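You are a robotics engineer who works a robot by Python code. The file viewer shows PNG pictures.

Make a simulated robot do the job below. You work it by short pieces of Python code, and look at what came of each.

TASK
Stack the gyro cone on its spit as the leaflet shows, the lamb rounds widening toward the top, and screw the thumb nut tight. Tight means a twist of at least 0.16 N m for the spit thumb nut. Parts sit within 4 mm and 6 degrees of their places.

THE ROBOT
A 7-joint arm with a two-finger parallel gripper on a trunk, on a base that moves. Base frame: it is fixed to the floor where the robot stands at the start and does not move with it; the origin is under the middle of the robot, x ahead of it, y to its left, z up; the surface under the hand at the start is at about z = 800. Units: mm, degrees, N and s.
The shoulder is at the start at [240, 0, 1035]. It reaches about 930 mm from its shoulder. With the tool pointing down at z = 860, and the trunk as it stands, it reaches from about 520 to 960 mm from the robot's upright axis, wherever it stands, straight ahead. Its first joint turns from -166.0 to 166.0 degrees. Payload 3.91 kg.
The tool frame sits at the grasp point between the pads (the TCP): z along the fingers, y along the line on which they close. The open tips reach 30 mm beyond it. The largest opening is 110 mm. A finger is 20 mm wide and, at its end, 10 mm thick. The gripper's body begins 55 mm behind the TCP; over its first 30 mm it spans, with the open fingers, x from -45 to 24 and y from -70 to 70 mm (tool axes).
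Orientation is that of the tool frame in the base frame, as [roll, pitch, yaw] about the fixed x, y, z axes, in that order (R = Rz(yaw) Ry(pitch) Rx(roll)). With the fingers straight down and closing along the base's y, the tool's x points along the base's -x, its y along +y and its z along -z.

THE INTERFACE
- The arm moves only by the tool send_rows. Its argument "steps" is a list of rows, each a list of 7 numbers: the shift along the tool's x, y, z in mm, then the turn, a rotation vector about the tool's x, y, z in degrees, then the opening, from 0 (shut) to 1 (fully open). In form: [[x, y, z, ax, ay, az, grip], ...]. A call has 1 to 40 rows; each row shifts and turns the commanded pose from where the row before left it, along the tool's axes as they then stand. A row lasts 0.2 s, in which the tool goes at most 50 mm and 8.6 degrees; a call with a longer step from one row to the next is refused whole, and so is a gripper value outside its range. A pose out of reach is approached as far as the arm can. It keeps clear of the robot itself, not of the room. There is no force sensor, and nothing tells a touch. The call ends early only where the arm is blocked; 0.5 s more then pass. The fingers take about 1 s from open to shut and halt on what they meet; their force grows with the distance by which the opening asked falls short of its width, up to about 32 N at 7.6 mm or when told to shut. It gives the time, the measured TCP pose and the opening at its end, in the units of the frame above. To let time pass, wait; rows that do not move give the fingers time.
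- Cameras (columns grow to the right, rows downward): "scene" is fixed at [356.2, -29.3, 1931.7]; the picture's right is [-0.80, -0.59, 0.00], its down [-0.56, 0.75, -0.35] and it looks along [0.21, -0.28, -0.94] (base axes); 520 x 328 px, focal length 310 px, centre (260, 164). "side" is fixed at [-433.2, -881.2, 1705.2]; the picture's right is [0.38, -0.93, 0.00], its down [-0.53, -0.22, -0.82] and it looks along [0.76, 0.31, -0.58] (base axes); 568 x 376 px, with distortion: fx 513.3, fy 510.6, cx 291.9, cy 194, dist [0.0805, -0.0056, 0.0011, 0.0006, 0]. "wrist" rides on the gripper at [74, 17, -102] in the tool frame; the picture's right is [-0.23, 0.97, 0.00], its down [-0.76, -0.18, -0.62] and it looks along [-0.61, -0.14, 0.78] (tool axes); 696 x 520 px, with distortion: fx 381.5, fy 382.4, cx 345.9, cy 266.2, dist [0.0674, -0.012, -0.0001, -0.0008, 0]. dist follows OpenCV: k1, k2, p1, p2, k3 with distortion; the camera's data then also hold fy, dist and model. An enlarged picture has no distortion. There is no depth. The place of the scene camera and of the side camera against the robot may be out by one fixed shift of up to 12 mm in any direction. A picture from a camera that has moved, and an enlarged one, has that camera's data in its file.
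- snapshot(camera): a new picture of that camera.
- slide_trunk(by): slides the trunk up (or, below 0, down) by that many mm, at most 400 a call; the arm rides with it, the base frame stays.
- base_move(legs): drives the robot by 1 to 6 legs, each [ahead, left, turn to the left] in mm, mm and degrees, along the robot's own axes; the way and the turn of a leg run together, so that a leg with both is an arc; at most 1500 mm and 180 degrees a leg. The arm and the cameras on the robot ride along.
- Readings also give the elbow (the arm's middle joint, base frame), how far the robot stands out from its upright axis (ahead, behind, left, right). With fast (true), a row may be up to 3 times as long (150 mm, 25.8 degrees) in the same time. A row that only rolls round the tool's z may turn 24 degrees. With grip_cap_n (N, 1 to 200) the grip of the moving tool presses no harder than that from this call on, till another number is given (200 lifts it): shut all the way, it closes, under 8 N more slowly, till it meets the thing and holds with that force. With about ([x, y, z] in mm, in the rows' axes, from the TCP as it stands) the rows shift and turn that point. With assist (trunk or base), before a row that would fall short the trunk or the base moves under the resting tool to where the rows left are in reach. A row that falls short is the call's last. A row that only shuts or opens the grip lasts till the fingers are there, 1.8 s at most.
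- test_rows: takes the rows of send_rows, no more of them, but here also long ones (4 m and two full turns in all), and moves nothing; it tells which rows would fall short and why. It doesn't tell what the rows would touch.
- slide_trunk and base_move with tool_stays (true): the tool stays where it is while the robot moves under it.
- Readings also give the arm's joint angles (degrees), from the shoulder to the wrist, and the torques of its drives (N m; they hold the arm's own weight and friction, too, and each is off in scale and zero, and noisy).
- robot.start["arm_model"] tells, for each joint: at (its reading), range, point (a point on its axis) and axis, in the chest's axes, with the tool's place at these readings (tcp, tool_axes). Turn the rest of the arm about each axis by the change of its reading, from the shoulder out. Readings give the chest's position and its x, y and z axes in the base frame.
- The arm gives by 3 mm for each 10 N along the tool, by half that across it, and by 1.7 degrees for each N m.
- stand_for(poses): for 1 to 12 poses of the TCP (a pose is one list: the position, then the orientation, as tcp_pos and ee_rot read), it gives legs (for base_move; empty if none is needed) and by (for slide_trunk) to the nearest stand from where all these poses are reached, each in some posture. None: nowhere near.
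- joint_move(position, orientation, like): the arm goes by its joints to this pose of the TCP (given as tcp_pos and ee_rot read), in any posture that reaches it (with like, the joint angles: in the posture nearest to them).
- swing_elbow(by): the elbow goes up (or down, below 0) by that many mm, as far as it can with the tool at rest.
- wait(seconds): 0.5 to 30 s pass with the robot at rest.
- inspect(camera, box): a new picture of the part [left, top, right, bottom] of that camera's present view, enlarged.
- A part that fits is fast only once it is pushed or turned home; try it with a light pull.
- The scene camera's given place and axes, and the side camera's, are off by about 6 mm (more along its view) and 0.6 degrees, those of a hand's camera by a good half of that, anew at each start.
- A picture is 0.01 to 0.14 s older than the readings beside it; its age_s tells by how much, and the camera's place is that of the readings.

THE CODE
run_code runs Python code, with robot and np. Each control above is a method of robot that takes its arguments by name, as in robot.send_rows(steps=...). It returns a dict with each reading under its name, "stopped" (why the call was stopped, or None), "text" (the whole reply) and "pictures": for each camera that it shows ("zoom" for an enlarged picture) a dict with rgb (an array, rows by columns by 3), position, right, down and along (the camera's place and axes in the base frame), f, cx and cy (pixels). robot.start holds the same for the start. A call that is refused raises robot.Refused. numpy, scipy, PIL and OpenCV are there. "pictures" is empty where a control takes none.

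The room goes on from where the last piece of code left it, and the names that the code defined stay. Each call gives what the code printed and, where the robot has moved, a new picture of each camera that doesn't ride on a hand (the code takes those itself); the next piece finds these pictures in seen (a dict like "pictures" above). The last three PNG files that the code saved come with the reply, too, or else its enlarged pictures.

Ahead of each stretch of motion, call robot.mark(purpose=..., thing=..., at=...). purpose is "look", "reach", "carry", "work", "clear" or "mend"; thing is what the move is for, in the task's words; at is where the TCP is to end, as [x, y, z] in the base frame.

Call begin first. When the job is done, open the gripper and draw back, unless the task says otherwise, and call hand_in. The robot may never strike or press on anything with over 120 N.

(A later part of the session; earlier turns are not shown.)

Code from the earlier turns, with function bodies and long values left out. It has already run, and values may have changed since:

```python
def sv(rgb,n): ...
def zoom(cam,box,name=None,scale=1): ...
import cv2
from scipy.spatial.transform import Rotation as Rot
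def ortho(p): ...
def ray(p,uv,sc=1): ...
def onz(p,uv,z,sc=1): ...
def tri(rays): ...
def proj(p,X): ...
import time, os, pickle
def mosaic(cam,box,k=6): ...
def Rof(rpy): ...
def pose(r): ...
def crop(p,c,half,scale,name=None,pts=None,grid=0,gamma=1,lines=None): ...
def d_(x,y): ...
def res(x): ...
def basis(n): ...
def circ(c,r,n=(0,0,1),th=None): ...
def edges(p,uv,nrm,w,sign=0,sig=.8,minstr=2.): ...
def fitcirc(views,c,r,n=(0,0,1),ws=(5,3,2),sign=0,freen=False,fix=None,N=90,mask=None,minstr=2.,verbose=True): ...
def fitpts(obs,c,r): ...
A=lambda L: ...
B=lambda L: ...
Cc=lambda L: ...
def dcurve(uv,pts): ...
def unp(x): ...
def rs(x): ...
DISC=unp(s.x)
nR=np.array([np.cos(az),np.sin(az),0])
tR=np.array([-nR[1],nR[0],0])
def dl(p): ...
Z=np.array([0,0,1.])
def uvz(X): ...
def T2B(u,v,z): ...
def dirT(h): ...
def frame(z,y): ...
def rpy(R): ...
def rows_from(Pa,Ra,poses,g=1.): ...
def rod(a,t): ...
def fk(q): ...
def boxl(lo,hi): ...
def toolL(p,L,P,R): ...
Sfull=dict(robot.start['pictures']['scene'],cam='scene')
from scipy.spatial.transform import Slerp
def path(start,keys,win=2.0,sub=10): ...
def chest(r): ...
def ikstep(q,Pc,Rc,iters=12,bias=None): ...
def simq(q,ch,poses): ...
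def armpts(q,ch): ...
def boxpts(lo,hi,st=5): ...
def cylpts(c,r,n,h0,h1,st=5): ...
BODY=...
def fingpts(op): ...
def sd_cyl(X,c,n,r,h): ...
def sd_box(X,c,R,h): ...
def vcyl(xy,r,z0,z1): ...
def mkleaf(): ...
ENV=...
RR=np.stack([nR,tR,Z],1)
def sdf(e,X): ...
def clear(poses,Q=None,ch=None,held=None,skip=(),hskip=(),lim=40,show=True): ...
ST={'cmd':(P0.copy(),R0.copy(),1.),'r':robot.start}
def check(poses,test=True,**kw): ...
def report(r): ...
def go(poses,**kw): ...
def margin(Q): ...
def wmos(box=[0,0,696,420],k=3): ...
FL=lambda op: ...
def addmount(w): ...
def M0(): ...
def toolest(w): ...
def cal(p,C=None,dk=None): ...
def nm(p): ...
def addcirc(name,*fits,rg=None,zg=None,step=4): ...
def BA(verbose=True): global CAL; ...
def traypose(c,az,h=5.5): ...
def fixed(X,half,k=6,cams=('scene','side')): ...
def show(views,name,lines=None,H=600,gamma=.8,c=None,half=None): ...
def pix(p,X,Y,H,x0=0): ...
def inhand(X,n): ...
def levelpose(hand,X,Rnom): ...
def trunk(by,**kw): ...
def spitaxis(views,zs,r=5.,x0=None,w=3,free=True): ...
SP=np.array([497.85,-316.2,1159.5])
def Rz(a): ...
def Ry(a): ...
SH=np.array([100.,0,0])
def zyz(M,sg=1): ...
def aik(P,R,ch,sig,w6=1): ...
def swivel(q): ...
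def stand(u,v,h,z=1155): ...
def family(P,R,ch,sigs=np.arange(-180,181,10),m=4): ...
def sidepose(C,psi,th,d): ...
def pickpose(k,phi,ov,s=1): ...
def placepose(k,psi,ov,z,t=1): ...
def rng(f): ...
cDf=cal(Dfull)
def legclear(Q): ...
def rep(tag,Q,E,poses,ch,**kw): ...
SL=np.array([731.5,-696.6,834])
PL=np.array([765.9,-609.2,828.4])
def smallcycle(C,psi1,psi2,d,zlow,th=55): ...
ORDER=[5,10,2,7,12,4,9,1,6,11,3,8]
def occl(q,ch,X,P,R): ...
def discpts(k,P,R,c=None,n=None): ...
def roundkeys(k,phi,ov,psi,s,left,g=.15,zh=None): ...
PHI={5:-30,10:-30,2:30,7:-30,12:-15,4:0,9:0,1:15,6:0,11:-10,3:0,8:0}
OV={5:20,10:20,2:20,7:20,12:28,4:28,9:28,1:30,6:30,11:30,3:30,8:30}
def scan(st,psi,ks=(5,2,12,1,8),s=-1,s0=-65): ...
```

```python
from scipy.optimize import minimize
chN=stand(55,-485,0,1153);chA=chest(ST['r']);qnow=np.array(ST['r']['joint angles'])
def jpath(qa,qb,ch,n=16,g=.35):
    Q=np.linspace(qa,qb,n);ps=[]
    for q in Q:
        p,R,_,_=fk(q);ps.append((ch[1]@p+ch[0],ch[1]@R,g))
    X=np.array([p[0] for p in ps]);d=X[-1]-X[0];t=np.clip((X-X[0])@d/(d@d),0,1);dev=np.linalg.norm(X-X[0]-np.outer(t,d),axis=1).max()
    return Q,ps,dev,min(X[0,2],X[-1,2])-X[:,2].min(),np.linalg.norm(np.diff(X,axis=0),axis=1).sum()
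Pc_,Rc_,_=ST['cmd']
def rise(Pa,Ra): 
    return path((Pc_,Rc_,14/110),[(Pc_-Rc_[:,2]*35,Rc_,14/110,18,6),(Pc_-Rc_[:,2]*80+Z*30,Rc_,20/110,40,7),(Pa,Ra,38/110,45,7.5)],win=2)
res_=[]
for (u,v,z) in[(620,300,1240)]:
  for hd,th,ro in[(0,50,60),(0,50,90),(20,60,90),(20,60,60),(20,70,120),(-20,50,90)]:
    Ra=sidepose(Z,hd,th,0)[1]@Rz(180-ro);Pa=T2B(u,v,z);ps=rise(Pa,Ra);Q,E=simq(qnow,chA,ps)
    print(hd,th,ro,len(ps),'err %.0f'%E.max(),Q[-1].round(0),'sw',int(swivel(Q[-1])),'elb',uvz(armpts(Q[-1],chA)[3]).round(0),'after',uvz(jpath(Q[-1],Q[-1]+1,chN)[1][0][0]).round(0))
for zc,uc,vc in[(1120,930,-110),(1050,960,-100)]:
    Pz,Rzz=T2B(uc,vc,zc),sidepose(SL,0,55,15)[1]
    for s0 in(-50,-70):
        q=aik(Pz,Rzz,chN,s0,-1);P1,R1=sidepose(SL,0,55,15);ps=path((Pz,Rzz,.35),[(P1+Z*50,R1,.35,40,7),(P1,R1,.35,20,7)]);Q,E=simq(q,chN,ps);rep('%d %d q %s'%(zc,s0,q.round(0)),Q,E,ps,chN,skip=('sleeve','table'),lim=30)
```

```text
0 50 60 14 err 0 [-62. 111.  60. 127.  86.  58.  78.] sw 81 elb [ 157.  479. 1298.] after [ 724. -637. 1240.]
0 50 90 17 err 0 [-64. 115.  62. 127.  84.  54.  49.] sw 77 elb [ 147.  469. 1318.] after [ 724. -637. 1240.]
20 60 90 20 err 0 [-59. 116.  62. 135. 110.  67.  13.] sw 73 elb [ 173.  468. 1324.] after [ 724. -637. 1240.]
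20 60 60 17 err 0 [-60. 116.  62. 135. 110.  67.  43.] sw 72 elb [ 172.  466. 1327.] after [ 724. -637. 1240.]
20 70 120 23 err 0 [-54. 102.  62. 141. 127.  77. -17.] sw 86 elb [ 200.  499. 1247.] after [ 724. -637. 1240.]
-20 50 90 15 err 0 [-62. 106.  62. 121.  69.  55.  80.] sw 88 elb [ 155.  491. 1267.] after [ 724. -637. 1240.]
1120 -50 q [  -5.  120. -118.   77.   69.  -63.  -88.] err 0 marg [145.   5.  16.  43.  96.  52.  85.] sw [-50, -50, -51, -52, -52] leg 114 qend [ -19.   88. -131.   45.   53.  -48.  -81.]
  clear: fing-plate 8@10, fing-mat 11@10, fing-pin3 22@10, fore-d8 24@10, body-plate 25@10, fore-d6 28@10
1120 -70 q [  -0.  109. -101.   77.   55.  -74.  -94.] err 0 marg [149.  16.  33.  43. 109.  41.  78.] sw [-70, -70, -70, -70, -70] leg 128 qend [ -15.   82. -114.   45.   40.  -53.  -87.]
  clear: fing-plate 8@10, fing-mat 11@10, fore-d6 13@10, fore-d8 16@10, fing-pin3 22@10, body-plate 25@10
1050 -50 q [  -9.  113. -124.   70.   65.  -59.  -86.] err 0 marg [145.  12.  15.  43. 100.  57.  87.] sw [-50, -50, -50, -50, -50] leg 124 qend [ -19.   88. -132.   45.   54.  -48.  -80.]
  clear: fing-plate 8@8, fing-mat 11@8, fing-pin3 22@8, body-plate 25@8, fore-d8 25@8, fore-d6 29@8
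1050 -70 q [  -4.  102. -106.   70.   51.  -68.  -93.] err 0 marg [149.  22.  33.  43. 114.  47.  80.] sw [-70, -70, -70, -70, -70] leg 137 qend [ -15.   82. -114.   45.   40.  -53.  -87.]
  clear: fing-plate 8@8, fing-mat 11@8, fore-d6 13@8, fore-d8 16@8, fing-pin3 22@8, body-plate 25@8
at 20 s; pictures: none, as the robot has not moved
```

```python
OBST=[k for k in ENV if k[0]=='d' or k in('spit','table','wall','leaf','leaf2','tray')]
def envmin(Q,ps,ch):
    X=[];r=[]
    for q,p in zip(Q,ps):
        a=armpts(q,ch);X+=[np.linspace(a[1],a[3],5),np.linspace(a[3],a[5],6),[p[0]-p[1][:,2]*80,p[0]+p[1][:,2]*15]];r+=[65]*5+[55]*6+[85,35]
    X=np.vstack(X);r=np.array(r);return min((sdf(ENV[k],X)-r).min() for k in OBST)
Ra=sidepose(Z,45,55,0)[1]@Rz(110);Pa=T2B(580,440,1240);psr=rise(Pa,Ra);Q,E=simq(qnow,chA,psr);qa=Q[-1];print(len(psr),E.max(),qa.round(0),swivel(qa),margin(Q).round(0))
def cost(x,verbose=False):
    qb=x[:7];qc=aik(T2B(*x[7:10]),sidepose(SL,0,55,15)[1],chN,-48,-1)
    if qc is None: return 1e5
    c=0
    for a,b in((qa,qb),(qb,qc)):
        Q,ps,dev,sink,L=jpath(a,b,chN,10);m=envmin(Q,ps,chN);rot=sum(np.degrees(Rot.from_matrix(ps[i][1].T@ps[i+1][1]).magnitude()) for i in range(9))
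        c+=L+1.5*rot+.7*np.linalg.norm(b-a)+8*max(0,dev-130)+8*max(0,sink-15)+8*max(0,70-m)
        if verbose: print('dev %.0f sink %.0f L %.0f rot %.0f clear %.0f'%(dev,sink,L,rot,m),'to',b.round(0),uvz(ps[-1][0]).round(0),'sw',int(swivel(b)),'tool z',uvz(ps[-1][1][:,2]),'elb',uvz(armpts(b,chN)[3]).round(0))
    c+=np.linalg.norm(T2B(*x[7:10])-SL)*.9+20*np.maximum(0,6-margin(qb)).sum()+20*np.maximum(0,3-margin(qc)).sum()+5*max(0,1040-x[9])
    return c
t0=time.time();best=None
for qb0 in([-10,70,-30,70,70,0,-10],[-20,75,-10,60,75,20,10]):
    s=minimize(cost,np.r_[qb0,950,-110,1080],method='Powell',options=dict(maxfev=900,xtol=.05,ftol=1e-3));print(s.fun,time.time()-t0);cost(s.x,True)
    if best is None or s.fun<best.fun:best=s
```

```text
21 0.00576264396308533 [-70. 120.  66. 127. 106.  73.  30.] 69.40694169221811 [93.  4. 42.  9. 58. 42. 54.]
3512.785768510794 16.474241971969604
dev 130 sink 0 L 541 rot 204 clear 70 to [ 10.  80.  -5.  57.  37.  73. -10.] [ 836. -657. 1518.] sw -174 tool z [-0.42 -0.45  0.79] elb [ 648. -543. 1123.]
dev 213 sink 15 L 1013 rot 230 clear 70 to [ -31.  114. -129.   25.   89.  -64. -122.] [ 979.  -31. 1238.] sw -47 tool z [ 0.82  0.   -0.57] elb [ 566. -287. 1281.]
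3384.7243129381304 32.917102336883545
dev 130 sink 0 L 491 rot 188 clear 98 to [  2.  85. -20.  48.  56. 100. -12.] [ 839. -552. 1468.] sw -159 tool z [-0.51 -0.66  0.55] elb [ 654. -487. 1152.]
dev 206 sink 12 L 921 rot 251 clear 63 to [ -36.  112. -130.   15.   91.  -65. -127.] [ 976.  -22. 1240.] sw -47 tool z [ 0.82  0.   -0.57] elb [ 555. -263. 1264.]
at 20 s; pictures: none, as the robot has not moved
```

```python
def bRz(a): a=np.radians(a);c,s,o=np.cos(a),np.sin(a),0*a;return np.stack([c,-s,o,s,c,o,o,o,o+1],-1).reshape(-1,3,3)
def bRy(a): a=np.radians(a);c,s,o=np.cos(a),np.sin(a),0*a;return np.stack([c,o,s,o,o+1,o,-s,o,c],-1).reshape(-1,3,3)
def bfk(Q,ch):
    R3=ch[1]@bRz(-Q[:,0])@bRy(-Q[:,1])@bRz(-Q[:,2]);S=ch[0]+ch[1]@SH;E=S+R3@np.array([35.2,0,-360]);R4=R3@bRy(-Q[:,3]);W=E+R4@np.array([-35.2,0,-360])
    R=R4@bRz(-Q[:,4])@bRy(-Q[:,5])@bRz(-Q[:,6])@np.diag([-1,1,-1.]);return S,E,W,W+R[:,:,2]*205,R
def segcost(qs,ch,obst,verbose=False,n=10,marg=60):
    c=0
    for a,b in zip(qs[:-1],qs[1:]):
        Q=np.linspace(a,b,n);S,E,W,X,R=bfk(Q,ch);d=X[-1]-X[0];t=np.clip((X-X[0])@d/(d@d+1),0,1);dev=np.linalg.norm(X-X[0]-np.outer(t,d),axis=1).max();sink=min(X[0,2],X[-1,2])-X[:,2].min()
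        L=np.linalg.norm(np.diff(X,axis=0),axis=1).sum();rot=np.degrees(np.arccos(np.clip((np.einsum('nij,nij->n',R[:-1],R[1:])-1)/2,-1,1))).sum()
        pts=np.vstack([(S+E)/2,E,(2*E+W)/3,(E+2*W)/3,W,X-R[:,:,2]*80,X+R[:,:,2]*15]);r=np.repeat([65,65,55,50,55,85,35],n)
        m=np.min([sdf(ENV[k],pts)-r for k in obst],0)
        c+=L+2*rot+.5*np.linalg.norm(b-a)+.1*max(0,dev-110)**2+.3*max(0,sink-15)**2+.1*(np.maximum(0,marg-m)**2).sum()+2*(np.maximum(0,8-margin(b))**2).sum()
        if verbose: print('dev %.0f sink %.0f L %.0f rot %.0f clear %.0f'%(dev,sink,L,rot,m.min()),'to',b.round(0),uvz(X[-1]).round(0),'sw',int(swivel(b)),'tool z',uvz(R[-1][:,2]),'elb',uvz(E[-1]).round(0))
    return c
ENV_=ENV;ENV['rackall']=('b',nR*767-tR*180+Z*900,RR,np.array([235,85,95]));OB2=['rackall','spit','table','wall','leaf2']
Ra=sidepose(Z,30,40,0)[1]@Rz(165);Pa=T2B(570,430,1240);psr=rise(Pa,Ra);Q,E=simq(qnow,chA,psr);qa=Q[-1];print(len(psr),E.max(),qa.round(0),swivel(qa),margin(Q).round(0),uvz(bfk(qa[None],chN)[3][0]))
Rs=sidepose(SL,0,55,15)[1]
def mk(x,w6):
    qc=aik(T2B(*x[14:17]*[4,4,4]),Rs,chN,-49,w6);return None if qc is None else [qa,x[:7],x[7:14],qc]
sols=[]
for w6 in(-1,1):
    f=lambda x:1e5 if mk(x,w6) is None else segcost(mk(x,w6),chN,OB2)+np.linalg.norm(T2B(*x[14:17]*4)-SL)+.1*max(0,1040-x[16]*4)**2
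    i1=aik(T2B(850,-380,1270),sidepose(Z,5,65,0)[1]@Rz(110),chN,150,1);i2=aik(T2B(930,-220,1240),sidepose(Z,10,70,0)[1]@Rz(50),chN,-130,1)
    if w6==-1: i1[4]=110;i2[4:]=[90,-20,i2[6]+i2[4]-90]
    t0=time.time();s=minimize(f,np.r_[i1,i2,950/4,-110/4,1100/4],method='BFGS',options=dict(maxiter=120));print(w6,s.fun,time.time()-t0);segcost(mk(s.x,w6),chN,OB2,True);sols.append(mk(s.x,w6))
ENV.pop('rackall')
```

```text
14 0.017898843836522335 [-70. 115.  62. 120.  85.  73. 112.] 78.85466465515634 [94.  9. 42. 14. 72. 42. 53.] [ 765.93 -504.52 1240.13]
-1 2468.9966087858916 13.396583080291748
dev 112 sink 0 L 566 rot 206 clear 58 to [-53.  83.  70.   9. -13.  79.  53.] [ 915.  -28. 1188.] sw -69 tool z [ 0.74 -0.42  0.53] elb [ 532. -217. 1118.]
dev 112 sink 0 L 302 rot 176 clear 58 to [-34.  89. -30.   9.  49. -37. -61.] [ 994.   76. 1097.] sw 29 tool z [ 0.56  0.69 -0.47] elb [ 583. -272. 1180.]
dev 29 sink 0 L 129 rot 120 clear 60 to [ -36.   95. -131.   15.   82.  -53. -114.] [1003.   -7. 1037.] sw -48 tool z [ 0.82 -0.   -0.57] elb [ 570. -254. 1163.]
1 2082.951132301992 14.29677677154541
dev 24 sink 0 L 136 rot 131 clear 58 to [-46.  82.  62.  54.  -1. 108. 112.] [ 822. -403. 1271.] sw 119 tool z [-0.44 -0.85  0.29] elb [ 563. -248. 1118.]
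dev 111 sink 0 L 366 rot 119 clear 57 to [ -16.   84.   57.    9. -117.  108.   44.] [ 914. -175. 1199.] sw -56 tool z [-0.41  0.78  0.47] elb [ 647. -417. 1132.]
dev 81 sink 0 L 309 rot 159 clear 57 to [ -27.  101. -130.   33. -104.   53.   76.] [1006.  -30. 1038.] sw -49 tool z [ 0.82  0.   -0.57] elb [ 597. -297. 1199.]
at 20 s; pictures: none, as the robot has not moved
```

```python
ENV['rackall']=('b',nR*767-tR*180+Z*900,RR,np.array([235,85,95]))
def mk2(x,qa_):
    qc=aik(T2B(*x[-3:]*4),Rs,chN,-49,-1);return None if qc is None else [qa_]+list(x[:-3].reshape(-1,7))+[qc]
sols=[]
for init in([-33,100,-20,12,70,10,20],[-33,100,0,12,90,0,0],[-33,100,30,12,80,40,60,-33,100,-100,12,80,-30,-70],[-33,105,50,12,100,20,20,-33,100,-60,12,110,-30,-60]):
    f=lambda x:1e5 if mk2(x,qa) is None else segcost(mk2(x,qa),chN,OB2)+np.linalg.norm(T2B(*x[-3:]*4)-SL)+.1*max(0,1040-x[-1]*4)**2
    t0=time.time();s=minimize(f,np.r_[init,980/4,-60/4,1080/4],method='BFGS',options=dict(maxiter=120));print(s.fun,time.time()-t0);segcost(mk2(s.x,qa),chN,OB2,True);sols.append(mk2(s.x,qa))
ENV.pop('rackall')
```

```text
5826.573903718478 1.7155697345733643
dev 233 sink 0 L 904 rot 236 clear 137 to [-26. 129.  -2.  -2.  70.  24.  20.] [ 950. -246. 1735.] sw 2 tool z [ 0.74 -0.06  0.67] elb [ 523. -369. 1406.]
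dev 163 sink 0 L 776 rot 272 clear 27 to [ -31.  100. -130.   17.   87.  -53. -121.] [1035.  -52. 1096.] sw -48 tool z [ 0.82 -0.   -0.57] elb [ 587. -280. 1195.]
7288.270313407268 3.222567081451416
dev 305 sink 0 L 941 rot 236 clear 62 to [-33. 107.  16.   7.  90.   5.  -0.] [1037.  -38. 1476.] sw -15 tool z [0.83 0.41 0.37] elb [ 578. -309. 1288.]
dev 171 sink 0 L 612 rot 276 clear 32 to [ -26.  103. -129.   28.   81.  -53. -112.] [1031.  -56. 1079.] sw -48 tool z [ 0.82  0.   -0.57] elb [ 600. -304. 1210.]
2843.5994356974734 6.281635284423828
dev 101 sink 0 L 514 rot 149 clear 66 to [-33. 118.  60.   8.  63.  56.  59.] [1036. -237. 1483.] sw -61 tool z [ 0.95 -0.28 -0.13] elb [ 569. -342. 1336.]
dev 115 sink 0 L 476 rot 232 clear 66 to [-31.  99. -68.  14.  93.  -2. -69.] [ 998.   86. 1340.] sw -110 tool z [0.69 0.69 0.21] elb [ 580. -277. 1221.]
dev 84 sink 0 L 369 rot 133 clear 67 to [ -35.   98. -130.   23.   78.  -55. -107.] [ 980.   12. 1038.] sw -48 tool z [ 0.82 -0.   -0.57] elb [ 571. -257. 1179.]
2836.7880816311076 6.1881773471832275
dev 117 sink 0 L 574 rot 162 clear 51 to [-25. 117.  67.   9. 102.  30.  21.] [1092. -230. 1497.] sw -69 tool z [0.98 0.2  0.  ] elb [ 592. -383. 1326.]
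dev 92 sink 0 L 393 rot 192 clear 51 to [-25. 103. -48.   8. 116. -32. -59.] [1006.   23. 1364.] sw 48 tool z [0.49 0.87 0.07] elb [ 593. -315. 1258.]
dev 70 sink 0 L 351 rot 166 clear 59 to [ -34.   98. -130.   18.   82.  -54. -113.] [1003.   -9. 1058.] sw -48 tool z [ 0.82 -0.   -0.57] elb [ 574. -260. 1179.]
at 20 s; pictures: none, as the robot has not moved
```

```python
ENV['rackall']=('b',nR*767-tR*180+Z*900,RR,np.array([235,85,95]))
Rtr=chA[1].T@Rc_;Ptr=chA[1].T@(Pc_-chA[0]);chI=(np.zeros(3),np.eye(3))
def mk3(x):
    qc=aik(T2B(*x[-3:]*4),Rs,chN,-49,-1);qa_=np.r_[qa[:4],x[:3]];return None if qc is None else [qa_]+list(x[3:-3].reshape(-1,7))+[qc]
def f(x):
    qs=mk3(x)
    if qs is None: return 1e5
    _,_,_,X,R=bfk(qs[0][None],chI)
    return segcost(qs,chN,OB2,marg=45)+np.linalg.norm(T2B(*x[-3:]*4)-SL)+.1*max(0,1040-x[-1]*4)**2+np.linalg.norm(X[0]-Ptr)+2*np.degrees(Rot.from_matrix(Rtr.T@R[0]).magnitude())+2*max(0,22-x[1])**2+2*(np.maximum(0,8-margin(qs[0]))**2).sum()
sols=[]
i1=aik(T2B(880,-380,1300),sidepose(Z,0,80,0)[1]@Rz(110),chN,160,-1);i2=aik(T2B(960,-200,1240),sidepose(Z,10,70,0)[1]@Rz(50),chN,-120,-1);i3=aik(T2B(940,-300,1300),sidepose(Z,0,80,0)[1]@Rz(80),chN,-175,-1);print(i1,i2,i3)
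for init in(np.r_[50,25,140,i1,i2],np.r_[50,25,140,i3]):
    t0=time.time();s=minimize(f,np.r_[init,960/4,-90/4,1100/4],method='BFGS',options=dict(maxiter=200));print(s.fun,time.time()-t0,mk3(s.x)[0].round(0));segcost(mk3(s.x),chN,OB2,True);sols.append(mk3(s.x))
ENV.pop('rackall')
```

```text
[-34.91  59.54  21.16 116.28 -25.62 -87.   -83.98] [ 10.06  82.1  -57.09  89.03  21.27 -80.32 -79.82] [-18.14  60.84  -5.36 100.09 -19.62 -83.57 -89.07]
3000.1736586715083 14.885298252105713 [-70. 115.  62. 120.  -5.  22.  96.]
dev 88 sink 0 L 257 rot 137 clear 42 to [ -5.  66.  50. 112.  81. -73.   9.] [ 728. -667. 1444.] sw 133 tool z [0.38 0.39 0.84] elb [ 631. -481. 1027.]
dev 101 sink 0 L 322 rot 99 clear 70 to [  35.   78.  -18.   75.  109. -103.  -66.] [ 832. -507. 1332.] sw -160 tool z [ 0.1   0.93 -0.34] elb [ 594. -679. 1113.]
dev 66 sink 0 L 515 rot 123 clear 43 to [  -2.  116. -123.   78.   64.  -58.  -84.] [ 958. -145. 1059.] sw -48 tool z [ 0.82 -0.   -0.57] elb [ 622. -442. 1295.]
2875.5209665701577 9.426186084747314 [ -70.  115.   62.  120. -126.   21. -118.]
dev 124 sink 0 L 460 rot 63 clear 45 to [ -16.   76.    2.   58. -106. -108.  -94.] [ 881. -520. 1313.] sw 178 tool z [-0.14 -0.99 -0.05] elb [ 636. -387. 1098.]
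dev 114 sink 18 L 666 rot 131 clear 43 to [ -33.   97. -131.   16.   84.  -53. -117.] [1019.  -28. 1063.] sw -48 tool z [ 0.82  0.   -0.57] elb [ 578. -265. 1176.]
at 20 s; pictures: none, as the robot has not moved
```

```python
ENV['rackall']=('b',nR*767-tR*180+Z*900,RR,np.array([235,85,95]))
for (tc,hd,th) in[((1010,-110,1260),5,78),((1030,-110,1250),8,80)]:
    Rn=sidepose(Z,hd,th,0)[1];Pn=T2B(*tc);_,_,_,X,R=bfk(qa[None],chN)
    ps=path((X[0],R[0],.35),[(Pn,Rn,.35,45,8)],win=2);Q,E=simq(qa,chN,ps);qn=Q[-1];print(len(ps),E.max(),qn.round(0),swivel(qn),margin(Q).round(0))
    for nodes in([(135,0,0),(-140,0,0)],[(175,0,0)]):
        init=np.concatenate([aik(Pn,Rn,chN,s_,-1) for s_,_,_ in nodes])
        f=lambda x:1e5 if mk2(x,qn) is None else segcost(mk2(x,qn),chN,OB2,marg=45)+np.linalg.norm(T2B(*x[-3:]*4)-SL)+.1*max(0,1060-x[-1]*4)**2
        print('  init');segcost(mk2(np.r_[init,1000/4,-100/4,1120/4],qn),chN,OB2,True)
        s=minimize(f,np.r_[init,1000/4,-100/4,1120/4],method='BFGS',options=dict(maxiter=100));print('  opt',s.fun);segcost(mk2(s.x,qn),chN,OB2,True)
ENV.pop('rackall')
```

```text
24 0.06889988834390526 [-63.  89.  62.  64. 108.  37.  -4.] 114.9793182838232 [87. 10. 83. 27. 56. 42. 61.]
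  init
dev 148 sink 0 L 394 rot 362 clear 45 to [ -57.   80.   44.   64.  -60.  -46. -177.] [1010. -110. 1260.] sw 135 tool z [ 0.97  0.09 -0.21] elb [ 508. -197. 1117.]
dev 125 sink 0 L 266 rot 27 clear 50 to [ -14.   78.  -40.   64.   -7.  -71. -136.] [1010. -110. 1260.] sw -139 tool z [ 0.97  0.09 -0.21] elb [ 634. -376. 1107.]
dev 142 sink 0 L 350 rot 46 clear 50 to [ -13.  115. -125.   56.   75.  -56. -100.] [1000. -100. 1120.] sw -48 tool z [ 0.82 -0.   -0.57] elb [ 613. -384. 1285.]
  opt 1705.4893373691827
dev 30 sink 0 L 237 rot 255 clear 41 to [ -48.   81.   40.    8.    9.   33. -130.] [ 979.   87. 1154.] sw -39 tool z [0.9  0.28 0.34] elb [ 548. -231. 1126.]
dev 40 sink 0 L 168 rot 72 clear 44 to [ -33.   85.  -52.   13.   32.  -24. -109.] [1020.   71. 1070.] sw -127 tool z [ 0.77  0.53 -0.34] elb [ 579. -265. 1143.]
dev 23 sink 3 L 112 rot 48 clear 44 to [ -34.   97. -131.   16.   83.  -53. -115.] [1009.  -15. 1054.] sw -48 tool z [ 0.82  0.   -0.57] elb [ 574. -260. 1173.]
  init
dev 218 sink 0 L 562 rot 362 clear 11 to [ -37.   71.    5.   64.  -36.  -62. -160.] [1010. -110. 1260.] sw 175 tool z [ 0.97  0.09 -0.21] elb [ 574. -273. 1071.]
dev 293 sink 0 L 712 rot 84 clear 11 to [ -13.  115. -125.   56.   75.  -56. -100.] [1000. -100. 1120.] sw -48 tool z [ 0.82 -0.   -0.57] elb [ 613. -384. 1285.]
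  opt 2275.4035101224054
dev 82 sink 0 L 389 rot 299 clear 50 to [ -56.   81.   27.   21.  -22.   29. -144.] [ 856.  189. 1294.] sw 153 tool z [0.56 0.54 0.63] elb [ 506. -194. 1131.]
dev 102 sink 0 L 555 rot 107 clear 44 to [ -23.  110. -128.   34.   83.  -57. -114.] [1019.  -63. 1146.] sw -48 tool z [ 0.82  0.   -0.57] elb [ 598. -322. 1255.]
24 0.07288925398787453 [-59.  85.  58.  62. 119.  36.  -7.] 120.48824236477853 [87. 10. 83. 27. 45. 42. 61.]
  init
dev 137 sink 0 L 368 rot 103 clear 25 to [-55.  80.  45.  62. -54. -42. 179.] [1030. -110. 1250.] sw 135 tool z [ 0.98  0.14 -0.17] elb [ 520. -207. 1112.]
dev 124 sink 0 L 263 rot 361 clear 30 to [ -13.   78.  -40.   62.   -6.  -64. -136.] [1030. -110. 1250.] sw -139 tool z [ 0.98  0.14 -0.17] elb [ 635. -382. 1103.]
dev 139 sink 0 L 343 rot 47 clear 30 to [ -13.  115. -125.   56.   75.  -56. -100.] [1000. -100. 1120.] sw -48 tool z [ 0.82 -0.   -0.57] elb [ 613. -384. 1285.]
  opt 2007.3945681884925
dev 81 sink 0 L 400 rot 83 clear 28 to [-53.  78.  35.  17. -37.   6. 137.] [ 918.  192. 1114.] sw 146 tool z [0.71 0.69 0.14] elb [ 523. -211. 1104.]
dev 14 sink 0 L 145 rot 244 clear 44 to [-41.  90. -58.  14.  29. -61. -75.] [ 923.   89. 1065.] sw -121 tool z [ 0.7   0.21 -0.69] elb [ 542. -225. 1174.]
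dev 7 sink 0 L 62 rot 54 clear 91 to [ -41.   98. -130.   17.   80.  -59. -110.] [ 948.   47. 1066.] sw -48 tool z [ 0.82  0.   -0.57] elb [ 546. -229. 1181.]
  init
dev 201 sink 0 L 523 rot 362 clear 8 to [ -36.   71.    5.   62.  -32.  -56. -161.] [1030. -110. 1250.] sw 175 tool z [ 0.98  0.14 -0.17] elb [ 580. -283. 1068.]
dev 295 sink 0 L 701 rot 82 clear 8 to [ -13.  115. -125.   56.   75.  -56. -100.] [1000. -100. 1120.] sw -48 tool z [ 0.82 -0.   -0.57] elb [ 613. -384. 1285.]
  opt 2387.885960723577
dev 136 sink 0 L 503 rot 337 clear 30 to [ -56.   85.   17.   22.  -37.   -3. -149.] [ 859.  233. 1277.] sw 163 tool z [0.64 0.73 0.24] elb [ 504. -192. 1158.]
dev 50 sink 0 L 426 rot 74 clear 27 to [ -31.  102. -130.   16.   88.  -54. -124.] [1036.  -57. 1124.] sw -48 tool z [ 0.82  0.   -0.57] elb [ 585. -280. 1207.]
at 20 s; pictures: none, as the robot has not moved
```

```python
def lowpose(C,psi,th,d):
    P,R=sidepose(C,psi,th,d);return P,R@Rz(180)
def smallcycle(C,psi1,psi2,d,zlow,th,g):
    P1,R1=lowpose(C,psi1,th,d);P2,R2=lowpose(SP+Z*40,psi2,th,d);P3,_=lowpose(np.r_[SP[:2],zlow],psi2,th,d)
    mid=P2+(P1-P2)*[.3,.3,0]+Z*10;Rm=Slerp([0,1],Rot.from_matrix([R1,R2]))(.7).as_matrix()
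    return [(P1,R1,g)]+path((P1,R1,g),[(P1+Z*50,R1,g,45,8),(mid,Rm,g,45,8),(P2,R2,g,45,8),(P3,R2,g,45,8)],win=0),(P1,R1)
for C,d,nm_,zl,sk,psi1,g in((SL,18,'sleeve',862,('sleeve',),0,38/110),(PL,20,'plate',900,('sleeve','plate','platehub'),25,1)):
  for th in(45,50):
    for psi2 in(40,55):
        ps,p1=smallcycle(C,psi1,psi2,d,zl,th,g);q=aik(*p1,chN,-52,-1)
        if q is None: print('unreach');continue
        Q,E=simq(q,chN,ps);ih=int(np.argmin([np.linalg.norm(p[0]-lowpose(SP+Z*40,psi2,th,d)[0]) for p in ps]))
        rep('%s th %d psi2 %d occl %s q0 %s'%(nm_,th,psi2,occl(Q[ih],chN,SP+Z*55,*ps[ih][:2]),q.round(0)),Q,E,ps,chN,skip=sk+('table','spitbase'),lim=30)
```

```text
sleeve th 45 psi2 40 occl [15, -21] q0 [ -20.   89. -130.   39.   72.  -47.   82.] err 0 marg [142.   0.  17.  37.  84.  39.  65.] sw [-51, -49, -65, -63, -65] leg 98 qend [ -22.   98. -117.  104.   42.  -66.  107.]
  clear: fing-tray -7@22, fing-plate 12@0, fing-mat 12@0, fing-spit 14@16, body-spit 15@20, body-lemon 25@0, fing-pin3 26@0
sleeve th 45 psi2 55 occl [24, -12] q0 [ -20.   89. -130.   39.   72.  -47.   82.] err 0 marg [144.   1.  17.  36.  80.  49.  78.] sw [-51, -49, -65, -64, -68] leg 100 qend [ -15.   97. -116.  107.   37.  -55.   94.]
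  clear: fing-tray -7@22, fing-plate 12@0, fing-mat 12@0, fing-spit 14@21, body-spit 15@19, body-lemon 25@0, fing-pin3 26@0
sleeve th 50 psi2 40 occl [19, -33] q0 [ -19.   89. -130.   43.   62.  -47.   92.] err 0 marg [142.   0.  17.  37.  90.  40.  61.] sw [-51, -49, -65, -63, -66] leg 99 qend [ -22.   97. -119.  106.   35.  -69.  111.]
  clear: fing-tray -6@22, fing-plate 10@0, body-lemon 11@0, fing-mat 13@0, fing-spit 14@15, body-spit 22@21, fing-pin3 25@0
sleeve th 50 psi2 55 occl [27, -26] q0 [ -19.   89. -130.   43.   62.  -47.   92.] err 0 marg [145.   1.  17.  33.  87.  51.  74.] sw [-51, -49, -64, -64, -70] leg 101 qend [ -14.   95. -116.  109.   28.  -57.   98.]
  clear: fing-tray -6@22, fing-plate 10@0, body-lemon 11@0, fing-mat 13@0, fing-spit 14@15, body-spit 22@18, fing-pin3 25@0
plate th 45 psi2 40 occl [14, -21] q0 [ -23.   88. -130.   37.   82.  -31.   58.] err 0 marg [141.   1.  17.  35.  82.  39.  68.] sw [-51, -45, -64, -65, -66] leg 100 qend [ -20.  102. -113.  106.   46.  -68.  104.]
  clear: fing-mat 8@0, fing-pin2 12@0, body-spit 16@17, fing-pin3 17@0, body-lemon 18@0, fing-washerf 24@0
plate th 45 psi2 55 occl [24, -10] q0 [ -23.   88. -130.   37.   82.  -31.   58.] err 0 marg [141.   1.  17.  35.  78.  51.  80.] sw [-51, -46, -65, -64, -67] leg 101 qend [ -14.  101. -113.  109.   42.  -56.   92.]
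  clear: fing-mat 8@0, fing-pin2 12@0, body-spit 16@19, fing-pin3 17@0, body-lemon 18@0, fing-washerf 24@0
plate th 50 psi2 40 occl [18, -32] q0 [ -21.   89. -130.   43.   65.  -29.   74.] err 0 marg [143.   0.  17.  36.  89.  40.  63.] sw [-51, -48, -61, -63, -65] leg 100 qend [ -21.  101. -115.  108.   39.  -70.  109.]
  clear: body-lemon 5@0, fing-mat 8@0, fing-pin2 13@0, fing-pin3 17@0, body-spit 24@19, fing-washerf 24@0, body-matg 27@0, body-onion 29@0
plate th 50 psi2 55 occl [26, -24] q0 [ -21.   89. -130.   43.   65.  -29.   74.] err 0 marg [143.   0.  17.  33.  84.  54.  75.] sw [-51, -48, -61, -63, -68] leg 101 qend [ -13.   99. -113.  111.   33.  -57.   97.]
  clear: body-lemon 5@0, fing-mat 8@0, fing-pin2 13@0, fing-pin3 17@0, body-spit 24@19, fing-washerf 24@0, body-matg 27@0, body-onion 29@0
at 20 s; pictures: none, as the robot has not moved
```

```python
ENV['rackall']=('b',nR*767-tR*180+Z*900,RR,np.array([235,85,95]))
Rs=lowpose(SL,0,48,18)[1]
def mk3(x):
    qc=aik(T2B(*x[-3:]*4),Rs,chN,-54,-1);qa_=np.r_[qa[:4],x[:3]];return None if qc is None else [qa_]+list(x[3:-3].reshape(-1,7))+[qc]
def f(x):
    qs=mk3(x)
    if qs is None: return 1e5
    _,_,_,X,R=bfk(qs[0][None],chI)
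    return segcost(qs,chN,OB2,marg=50)+np.linalg.norm(T2B(*x[-3:]*4)-SL)+.1*max(0,1060-x[-1]*4)**2+np.linalg.norm(X[0]-Ptr)+2*np.degrees(Rot.from_matrix(Rtr.T@R[0]).magnitude())+2*max(0,22-x[1])**2+2*(np.maximum(0,8-margin(qs[0]))**2).sum()+2*max(0,0-x[2])**2+2*max(0,40-x[0])**2
sols=[];t0=time.time()
for init in([85,60,60, -40,90,40,60,70,30,60, -20,85,-50,45,50,-40,80],[85,60,60, -40,95,50,25,60,40,60, -30,95,-40,15,70,-20,80],[60,40,100, -30,80,30,80,-10,-40,60, -10,80,-50,60,10,-70,60],[85,60,60, -35,95,0,15,70,0,70],[60,40,100, -30,85,-10,40,20,-50,70]):
    s=minimize(f,np.r_[init,960/4,-90/4,1120/4],method='BFGS',options=dict(maxiter=150));print(s.fun,time.time()-t0,mk3(s.x)[0].round(0));segcost(mk3(s.x),chN,OB2,True);sols.append(mk3(s.x))
ENV.pop('rackall')
```

```text
2721.2162876924344 9.465525150299072 [-70. 115.  62. 120.  81.  96. 105.]
dev 113 sink 0 L 499 rot 166 clear 50 to [-56.  80.  58.  14.  10.  87.  88.] [ 896.  -64. 1158.] sw 123 tool z [ 0.68 -0.62  0.39] elb [ 518. -206. 1110.]
dev 108 sink 0 L 326 rot 137 clear 50 to [-33.  88. -21.   9.  52. -30.  32.] [1005.   79. 1110.] sw 20 tool z [ 0.58  0.74 -0.34] elb [ 587. -277. 1173.]
dev 33 sink 0 L 159 rot 62 clear 59 to [ -33.   98. -125.   15.   87.  -57.   58.] [1005.  -30. 1056.] sw -53 tool z [ 0.74  0.   -0.67] elb [ 579. -266. 1181.]
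3403.506193406921 15.925247192382812 [-70. 115.  62. 120.  89.  59.  60.]
dev 144 sink 0 L 620 rot 115 clear 102 to [-41. 109.  46.  19.  56.  35.  60.] [1027. -154. 1521.] sw 131 tool z [ 0.95 -0.15  0.27] elb [ 558. -284. 1294.]
dev 108 sink 0 L 628 rot 102 clear 30 to [-31.  79. -38.  11.  73. -25.  80.] [1000.   72.  997.] sw 36 tool z [ 0.56  0.74 -0.37] elb [ 588. -281. 1115.]
dev 50 sink 0 L 210 rot 101 clear 51 to [ -29.  104. -124.   20.   89.  -60.   55.] [1011.  -51. 1116.] sw -53 tool z [ 0.74 -0.   -0.67] elb [ 587. -287. 1219.]
2849.207503363529 33.79735469818115 [-70. 115.  62. 120.  45.  57. 124.]
dev 112 sink 0 L 439 rot 101 clear 50 to [-37.  79.  41.  72.  25.  36. 120.] [ 950. -494. 1444.] sw 137 tool z [ 0.37 -0.73  0.58] elb [ 591. -286. 1110.]
dev 113 sink 0 L 365 rot 130 clear 48 to [ 27.  74. -23.  66.  96. -66.  60.] [ 999. -458. 1315.] sw -157 tool z [0.51 0.86 0.01] elb [ 615. -632. 1084.]
dev 78 sink 4 L 491 rot 103 clear 49 to [  -4.  111. -120.   62.   75.  -55.   77.] [1007. -154. 1059.] sw -53 tool z [ 0.74  0.   -0.67] elb [ 631. -430. 1265.]
3496.6630241084827 36.86035656929016 [-70. 115.  62. 120. 133.  56.  59.]
dev 124 sink 0 L 549 rot 153 clear 130 to [-37. 114.  49.   6.  31.  25.  70.] [1007. -104. 1565.] sw -49 tool z [0.88 0.05 0.48] elb [ 563. -314. 1321.]
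dev 139 sink 0 L 553 rot 176 clear 13 to [ -22.  110. -124.   16.   98.  -62.   41.] [1051. -146. 1213.] sw -53 tool z [ 0.74 -0.   -0.67] elb [ 600. -328. 1261.]
3294.7500420357196 40.88490080833435 [-70. 115.  62. 120.  42.  22.  93.]
dev 137 sink 0 L 733 rot 117 clear 144 to [-42. 113.  75.   5. -21.  43.  72.] [ 957.  -91. 1572.] sw -75 tool z [ 0.75 -0.14  0.65] elb [ 559. -290. 1301.]
dev 130 sink 0 L 521 rot 167 clear 36 to [ -25.  113. -124.   15.   98.  -66.   41.] [1028. -126. 1246.] sw -53 tool z [ 0.74  0.   -0.67] elb [ 588. -316. 1276.]
at 20 s; pictures: none, as the robot has not moved
```

```python
ENV['rackall']=('b',nR*767-tR*180+Z*900,RR,np.array([235,85,95]))
Rs=lowpose(SL,0,45,18)[1];base3=sols[2];sols4=[]
def f2(x):
    qs=mk3(x)
    if qs is None: return 1e5
    return f(x)+sum(2*max(0,35-q[3])**2 for q in qs[1:])
t0=time.time()
for qs in([base3[1],(base3[1]+base3[2])/2,base3[2]],[base3[1],base3[2],(base3[2]+base3[3])/2],[aik(T2B(850,-420,1300),lowpose(Z,-20,85,0)[1]@Rz(120),chN,125,1),aik(T2B(930,-300,1290),lowpose(Z,10,90,0)[1]@Rz(40),chN,175,-1),aik(T2B(960,-220,1200),lowpose(Z,10,65,0)[1],chN,-120,-1)]):
    s=minimize(f2,np.r_[base3[0][4:],np.ravel(qs),990/4,-140/4,1080/4],method='BFGS',options=dict(maxiter=170));print(s.fun,time.time()-t0,mk3(s.x)[0].round(0));segcost(mk3(s.x),chN,OB2,True);sols4.append(mk3(s.x))
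ENV.pop('rackall')
```

```text
2568.683981524489 28.37326741218567 [-70. 115.  62. 120.  64.  51. 118.]
dev 48 sink 0 L 158 rot 91 clear 50 to [-64.  82.  88. 117.  87. -40. 109.] [ 828. -543. 1279.] sw 97 tool z [ 0.51 -0.5   0.71] elb [ 478. -179. 1104.]
dev 54 sink 0 L 266 rot 87 clear 48 to [ -10.   85.   69.   35.   75. -107.   65.] [ 963. -422. 1320.] sw 111 tool z [-0.16  0.66  0.73] elb [ 652. -453. 1134.]
dev 34 sink 0 L 205 rot 81 clear 49 to [ 14.  80. -27.  43.  91. -98.  44.] [ 975. -352. 1169.] sw -152 tool z [-0.    0.87 -0.49] elb [ 646. -554. 1124.]
dev 46 sink 0 L 269 rot 82 clear 50 to [  -5.  110. -121.   57.   81.  -55.   71.] [1015. -157. 1058.] sw -53 tool z [ 0.71 -0.   -0.71] elb [ 632. -423. 1261.]
2568.683981560393 60.701597690582275 [-70. 115.  62. 120.  64.  51. 118.]
dev 48 sink 0 L 158 rot 91 clear 50 to [-64.  82.  88. 117.  87. -40. 109.] [ 828. -543. 1279.] sw 97 tool z [ 0.51 -0.5   0.71] elb [ 478. -179. 1104.]
dev 54 sink 0 L 266 rot 87 clear 48 to [ -10.   85.   69.   35.   75. -107.   65.] [ 963. -422. 1320.] sw 111 tool z [-0.16  0.66  0.73] elb [ 652. -453. 1134.]
dev 34 sink 0 L 205 rot 81 clear 49 to [ 14.  80. -27.  43.  91. -98.  44.] [ 975. -352. 1169.] sw -152 tool z [-0.    0.87 -0.49] elb [ 646. -554. 1124.]
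dev 46 sink 0 L 269 rot 82 clear 50 to [  -5.  110. -121.   57.   81.  -55.   71.] [1015. -157. 1058.] sw -53 tool z [ 0.71  0.   -0.71] elb [ 632. -423. 1261.]
2568.6663578683483 96.23186802864075 [-70. 115.  62. 120.  65.  53. 120.]
dev 50 sink 0 L 166 rot 92 clear 58 to [-68.  82.  89. 119.  87. -39. 111.] [ 825. -518. 1270.] sw 97 tool z [ 0.55 -0.49  0.68] elb [ 456. -166. 1103.]
dev 56 sink 0 L 279 rot 89 clear 48 to [ -14.   84.   70.   35.   74. -107.   67.] [ 961. -380. 1309.] sw 111 tool z [-0.19  0.66  0.73] elb [ 649. -430. 1129.]
dev 33 sink 0 L 203 rot 83 clear 49 to [ 11.  81. -28.  42.  91. -98.  44.] [ 972. -322. 1159.] sw -152 tool z [-0.04  0.86 -0.51] elb [ 649. -536. 1125.]
dev 49 sink 0 L 249 rot 82 clear 50 to [  -6.  110. -121.   57.   81.  -55.   71.] [1015. -154. 1058.] sw -53 tool z [ 0.71 -0.   -0.71] elb [ 632. -421. 1260.]
at 20 s; pictures: none, as the robot has not moved
```

```python
CHAIN=sols4[2];_,_,_,X,R=bfk(CHAIN[0][None],chA);Pa,Ra=X[0],R[0];print(uvz(Pa))
Pc_,Rc_,_=ST['cmd']
ps=[(Pc_,Rc_,13/110)]+path((Pc_,Rc_,13/110),[(Pc_-Rc_[:,2]*35,Rc_,13/110,18,6),(Pc_-Rc_[:,2]*80+Z*30,Rc_,20/110,40,7),(Pa,Ra,38/110,45,7.5)],win=2)
Q=check(ps,skip=('tray',))
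```

```text
[ 603.06  340.58 1256.3 ]
rows 15 max 41.3 mm 5.6 deg ik err 0.1 q end [-63. 105.  57. 120.  74.  65. 115.] elbow [ 145.  491. 1263.]
  clear: fing-spitbase 18@0, fing-table 32@0
  test: every row is in reach
at 20 s; pictures: scene, side
```

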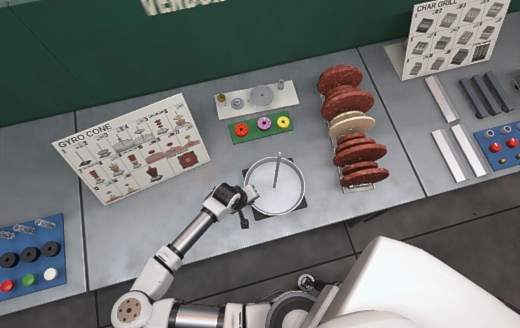

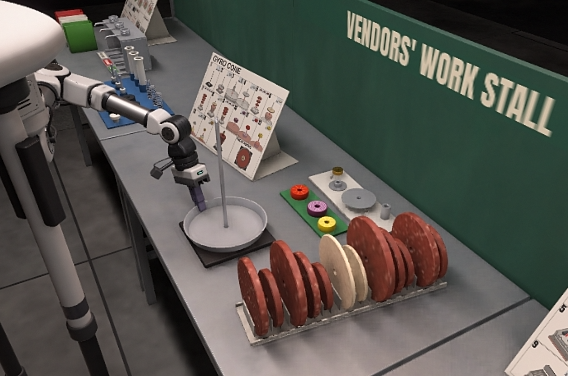

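```python
robot.mark(purpose='clear',thing='drip tray',at=Pa.round(0).tolist())
r=go(ps)
vs=fixed(np.r_[SP[:2],845],125)
rr=fitcirc(vs,np.r_[SP[:2],852.4],110.3,ws=(6,4,2),sign=-1,freen=True)
W6=wmos();addmount(W6);sv(cv2.resize(W6['rgb'],None,fx=.6,fy=.6),'a.png')
print(r['robot x, y, heading'],r['stands out'])
def arcleg(r,u,v,h):
    x,y,hd=r['robot x, y, heading'];d=Rz(-hd)@(T2B(u,v,0)-[x,y,0]);th=np.radians(h-38.6-hd)
    if abs(th)>1e-3: d=Rz(-np.degrees(th)/2)@d*(th/2)/np.sin(th/2)
    return [float(d[0]),float(d[1]),float(np.degrees(th))]
def base(legs,**kw):
    r=robot.base_move(legs=legs,**kw);ST['r']=r;ST['cmd']=pose(r)+(ST['cmd'][2],);report(r);x,y,h=r['robot x, y, heading'];print('  axis',uvz([x,y,0]),'heading',h+38.6,r['stands out']);return r
print(arcleg(r,15,-310,0))
```

```text
t 24.6 stopped None uvz [ 603.86  340.41 1258.  ] err [ 0.8  -0.17  1.7 ] [-0.05 -0.22  0.2 ] open 37.6 
  q [-62.8, 103.9, 56.8, 120.0, 75.2, 65.4, 113.9] elbow [ 147.  493. 1259.] chest [139.6, 0.2, 1152.9] 
  tau [0.34, 12.41, -7.66, -3.65, 0.33, -1.04, -0.14]
c [ 497.72 -316.69  852.63] r 110.37 n [0.001, 0.001, 1.0] pts [89, 89] med 0.11
[3.0, -0.6, 0.1] [712.0, 340.0, 360.0, 340.0]
[-93.35669399146695, -303.6202315263758, -38.7]
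at 25 s; pictures: scene, side, a.png
```

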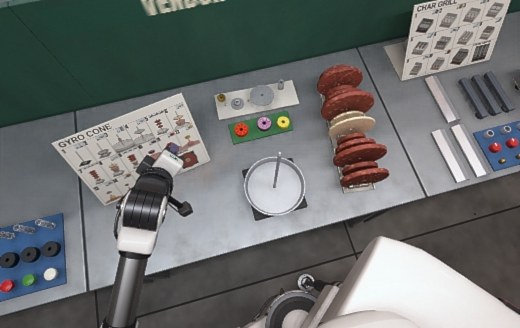

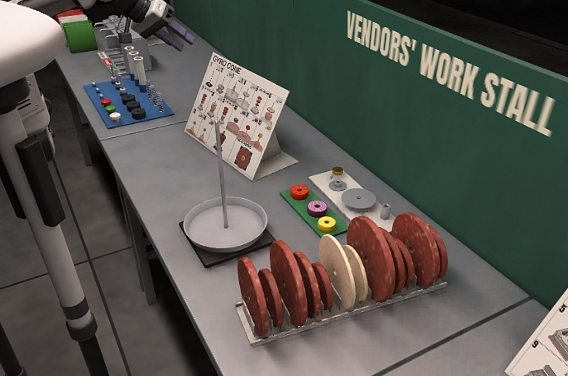

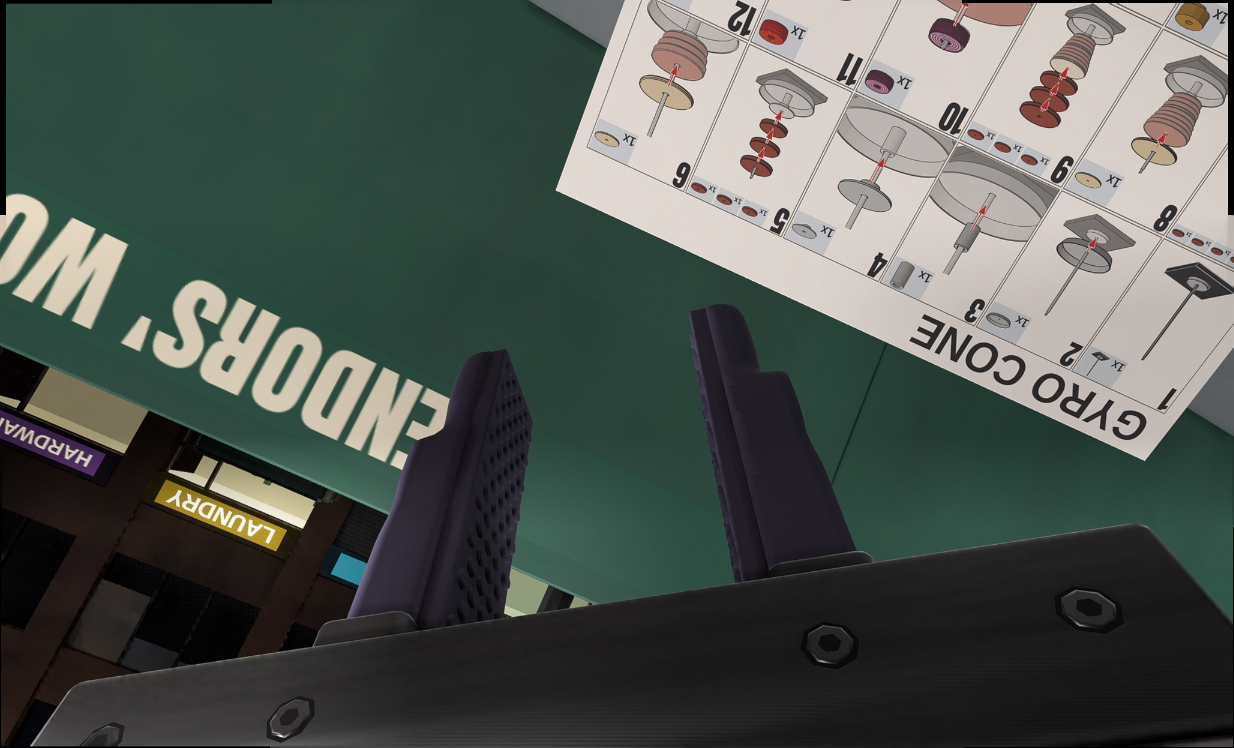

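```python
m=mosaic('wrist',[315,0,640,190],6);im=m['rgb'][::-1,::-1];print(im.shape)
h,w=im.shape[:2];sv(im[:, :w//2+60],'a.png');sv(im[:, w//2-60:],'b.png')
```

```text
(1131, 1936, 3)
at 25 s; pictures: a.png, b.png
```

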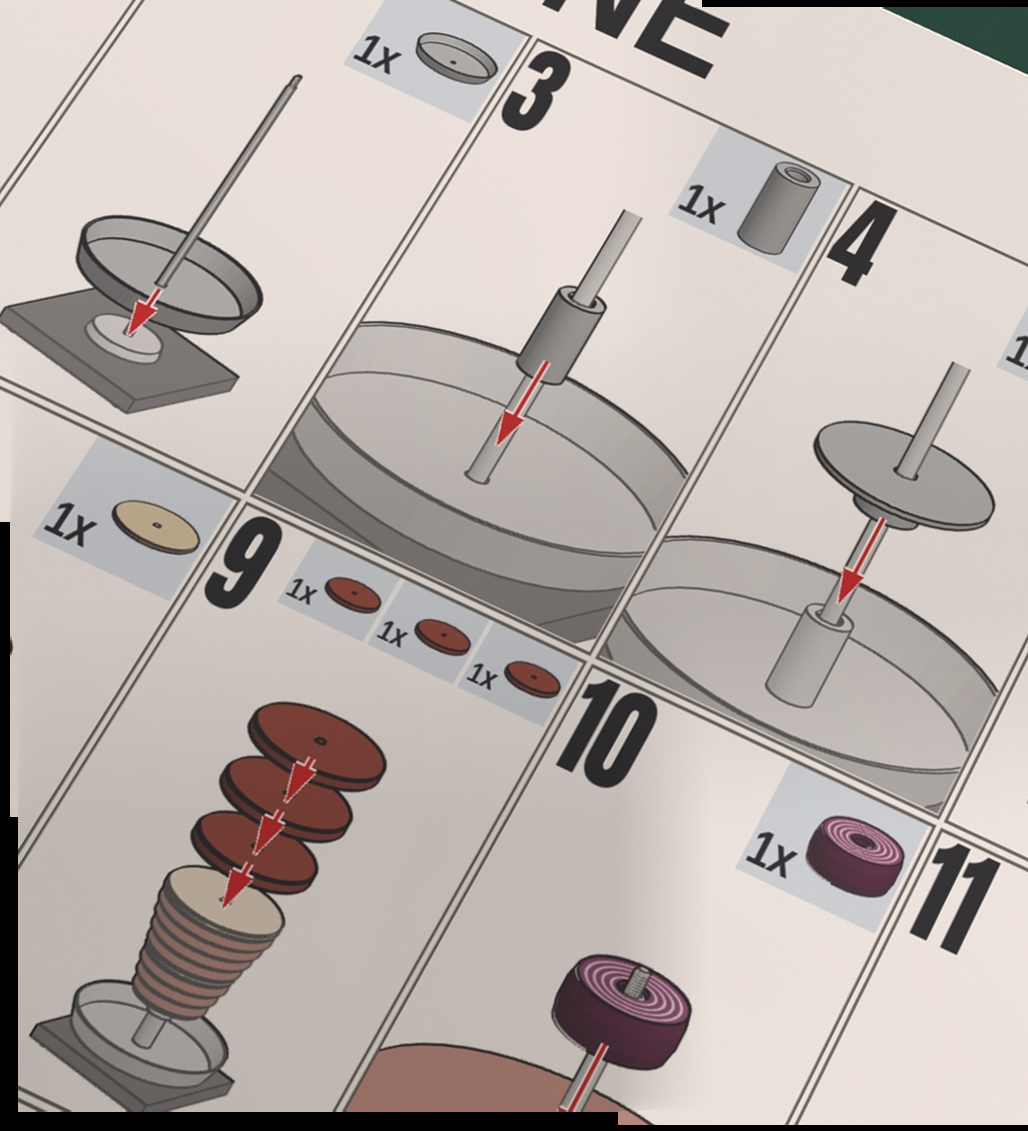

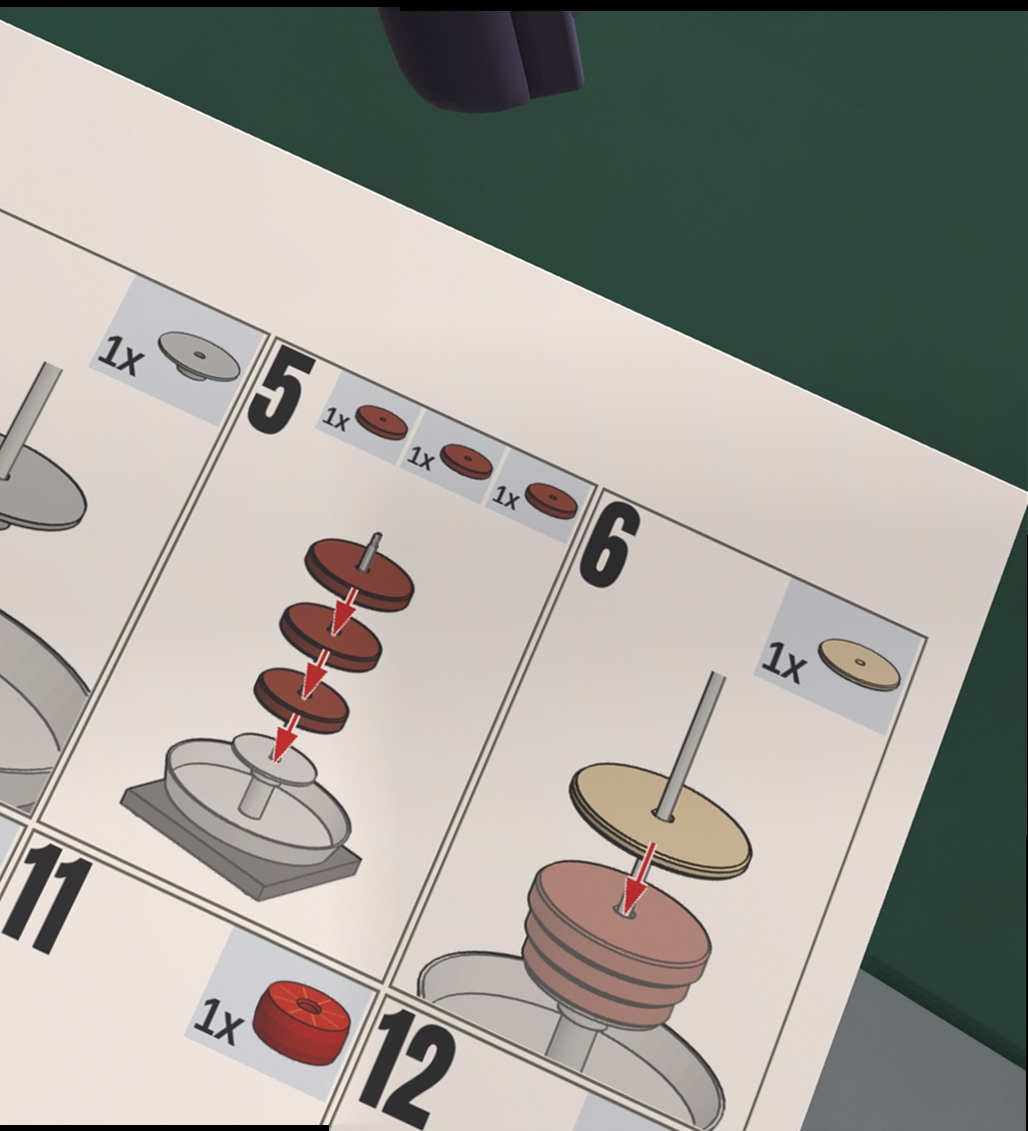

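```python
P,R,_=ST['cmd'];print((np.vstack([BODY,fingpts(38)])@R.T+P)[:,2].min())
robot.mark(purpose='reach',thing='spacer sleeve',at=lowpose(SL,0,45,18)[0].round(0).tolist())
r=base([arcleg(ST['r'],15,-310,0)])
x,y,h=r['robot x, y, heading'];a=uvz([x,y,0])
if r['stopped'] is None and abs(a[0]-15)<25 and abs(a[1]+310)<30:
    r=base([arcleg(r,55,-485,0)])
```

```text
1215.4654325360939
t 27.6 stopped None uvz [ 696.28 -413.95 1257.2 ] err [0. 0. 0.] [0. 0. 0.] open 37.6 
  q [-62.8, 103.9, 56.9, 120.1, 75.2, 65.4, 113.8] elbow [ 434.  -14. 1258.] chest [-71.5, -332.6, 1153.5] 
  tau [-0.17, 12.33, -8.3, -4.23, 0.17, -0.91, -0.01]
  axis [  10.63 -303.6     0.  ] heading 0.3999999999999986 [712.0, 340.0, 361.0, 340.0]
t 29.7 stopped None uvz [ 737.47 -597.95 1257.  ] err [0. 0. 0.] [0. 0. 0.] open 37.6 
  q [-62.8, 103.9, 56.9, 120.1, 75.2, 65.4, 113.8] elbow [ 482. -195. 1260.] chest [-149.3, -499.4, 1153.6] 
  tau [-0.2, 12.53, -8.28, -3.69, 0.19, -0.92, 0.02]
  axis [  50.46 -479.48    0.  ] heading -0.19999999999999574 [712.0, 340.0, 361.0, 340.0]
at 30 s; pictures: scene, side
```

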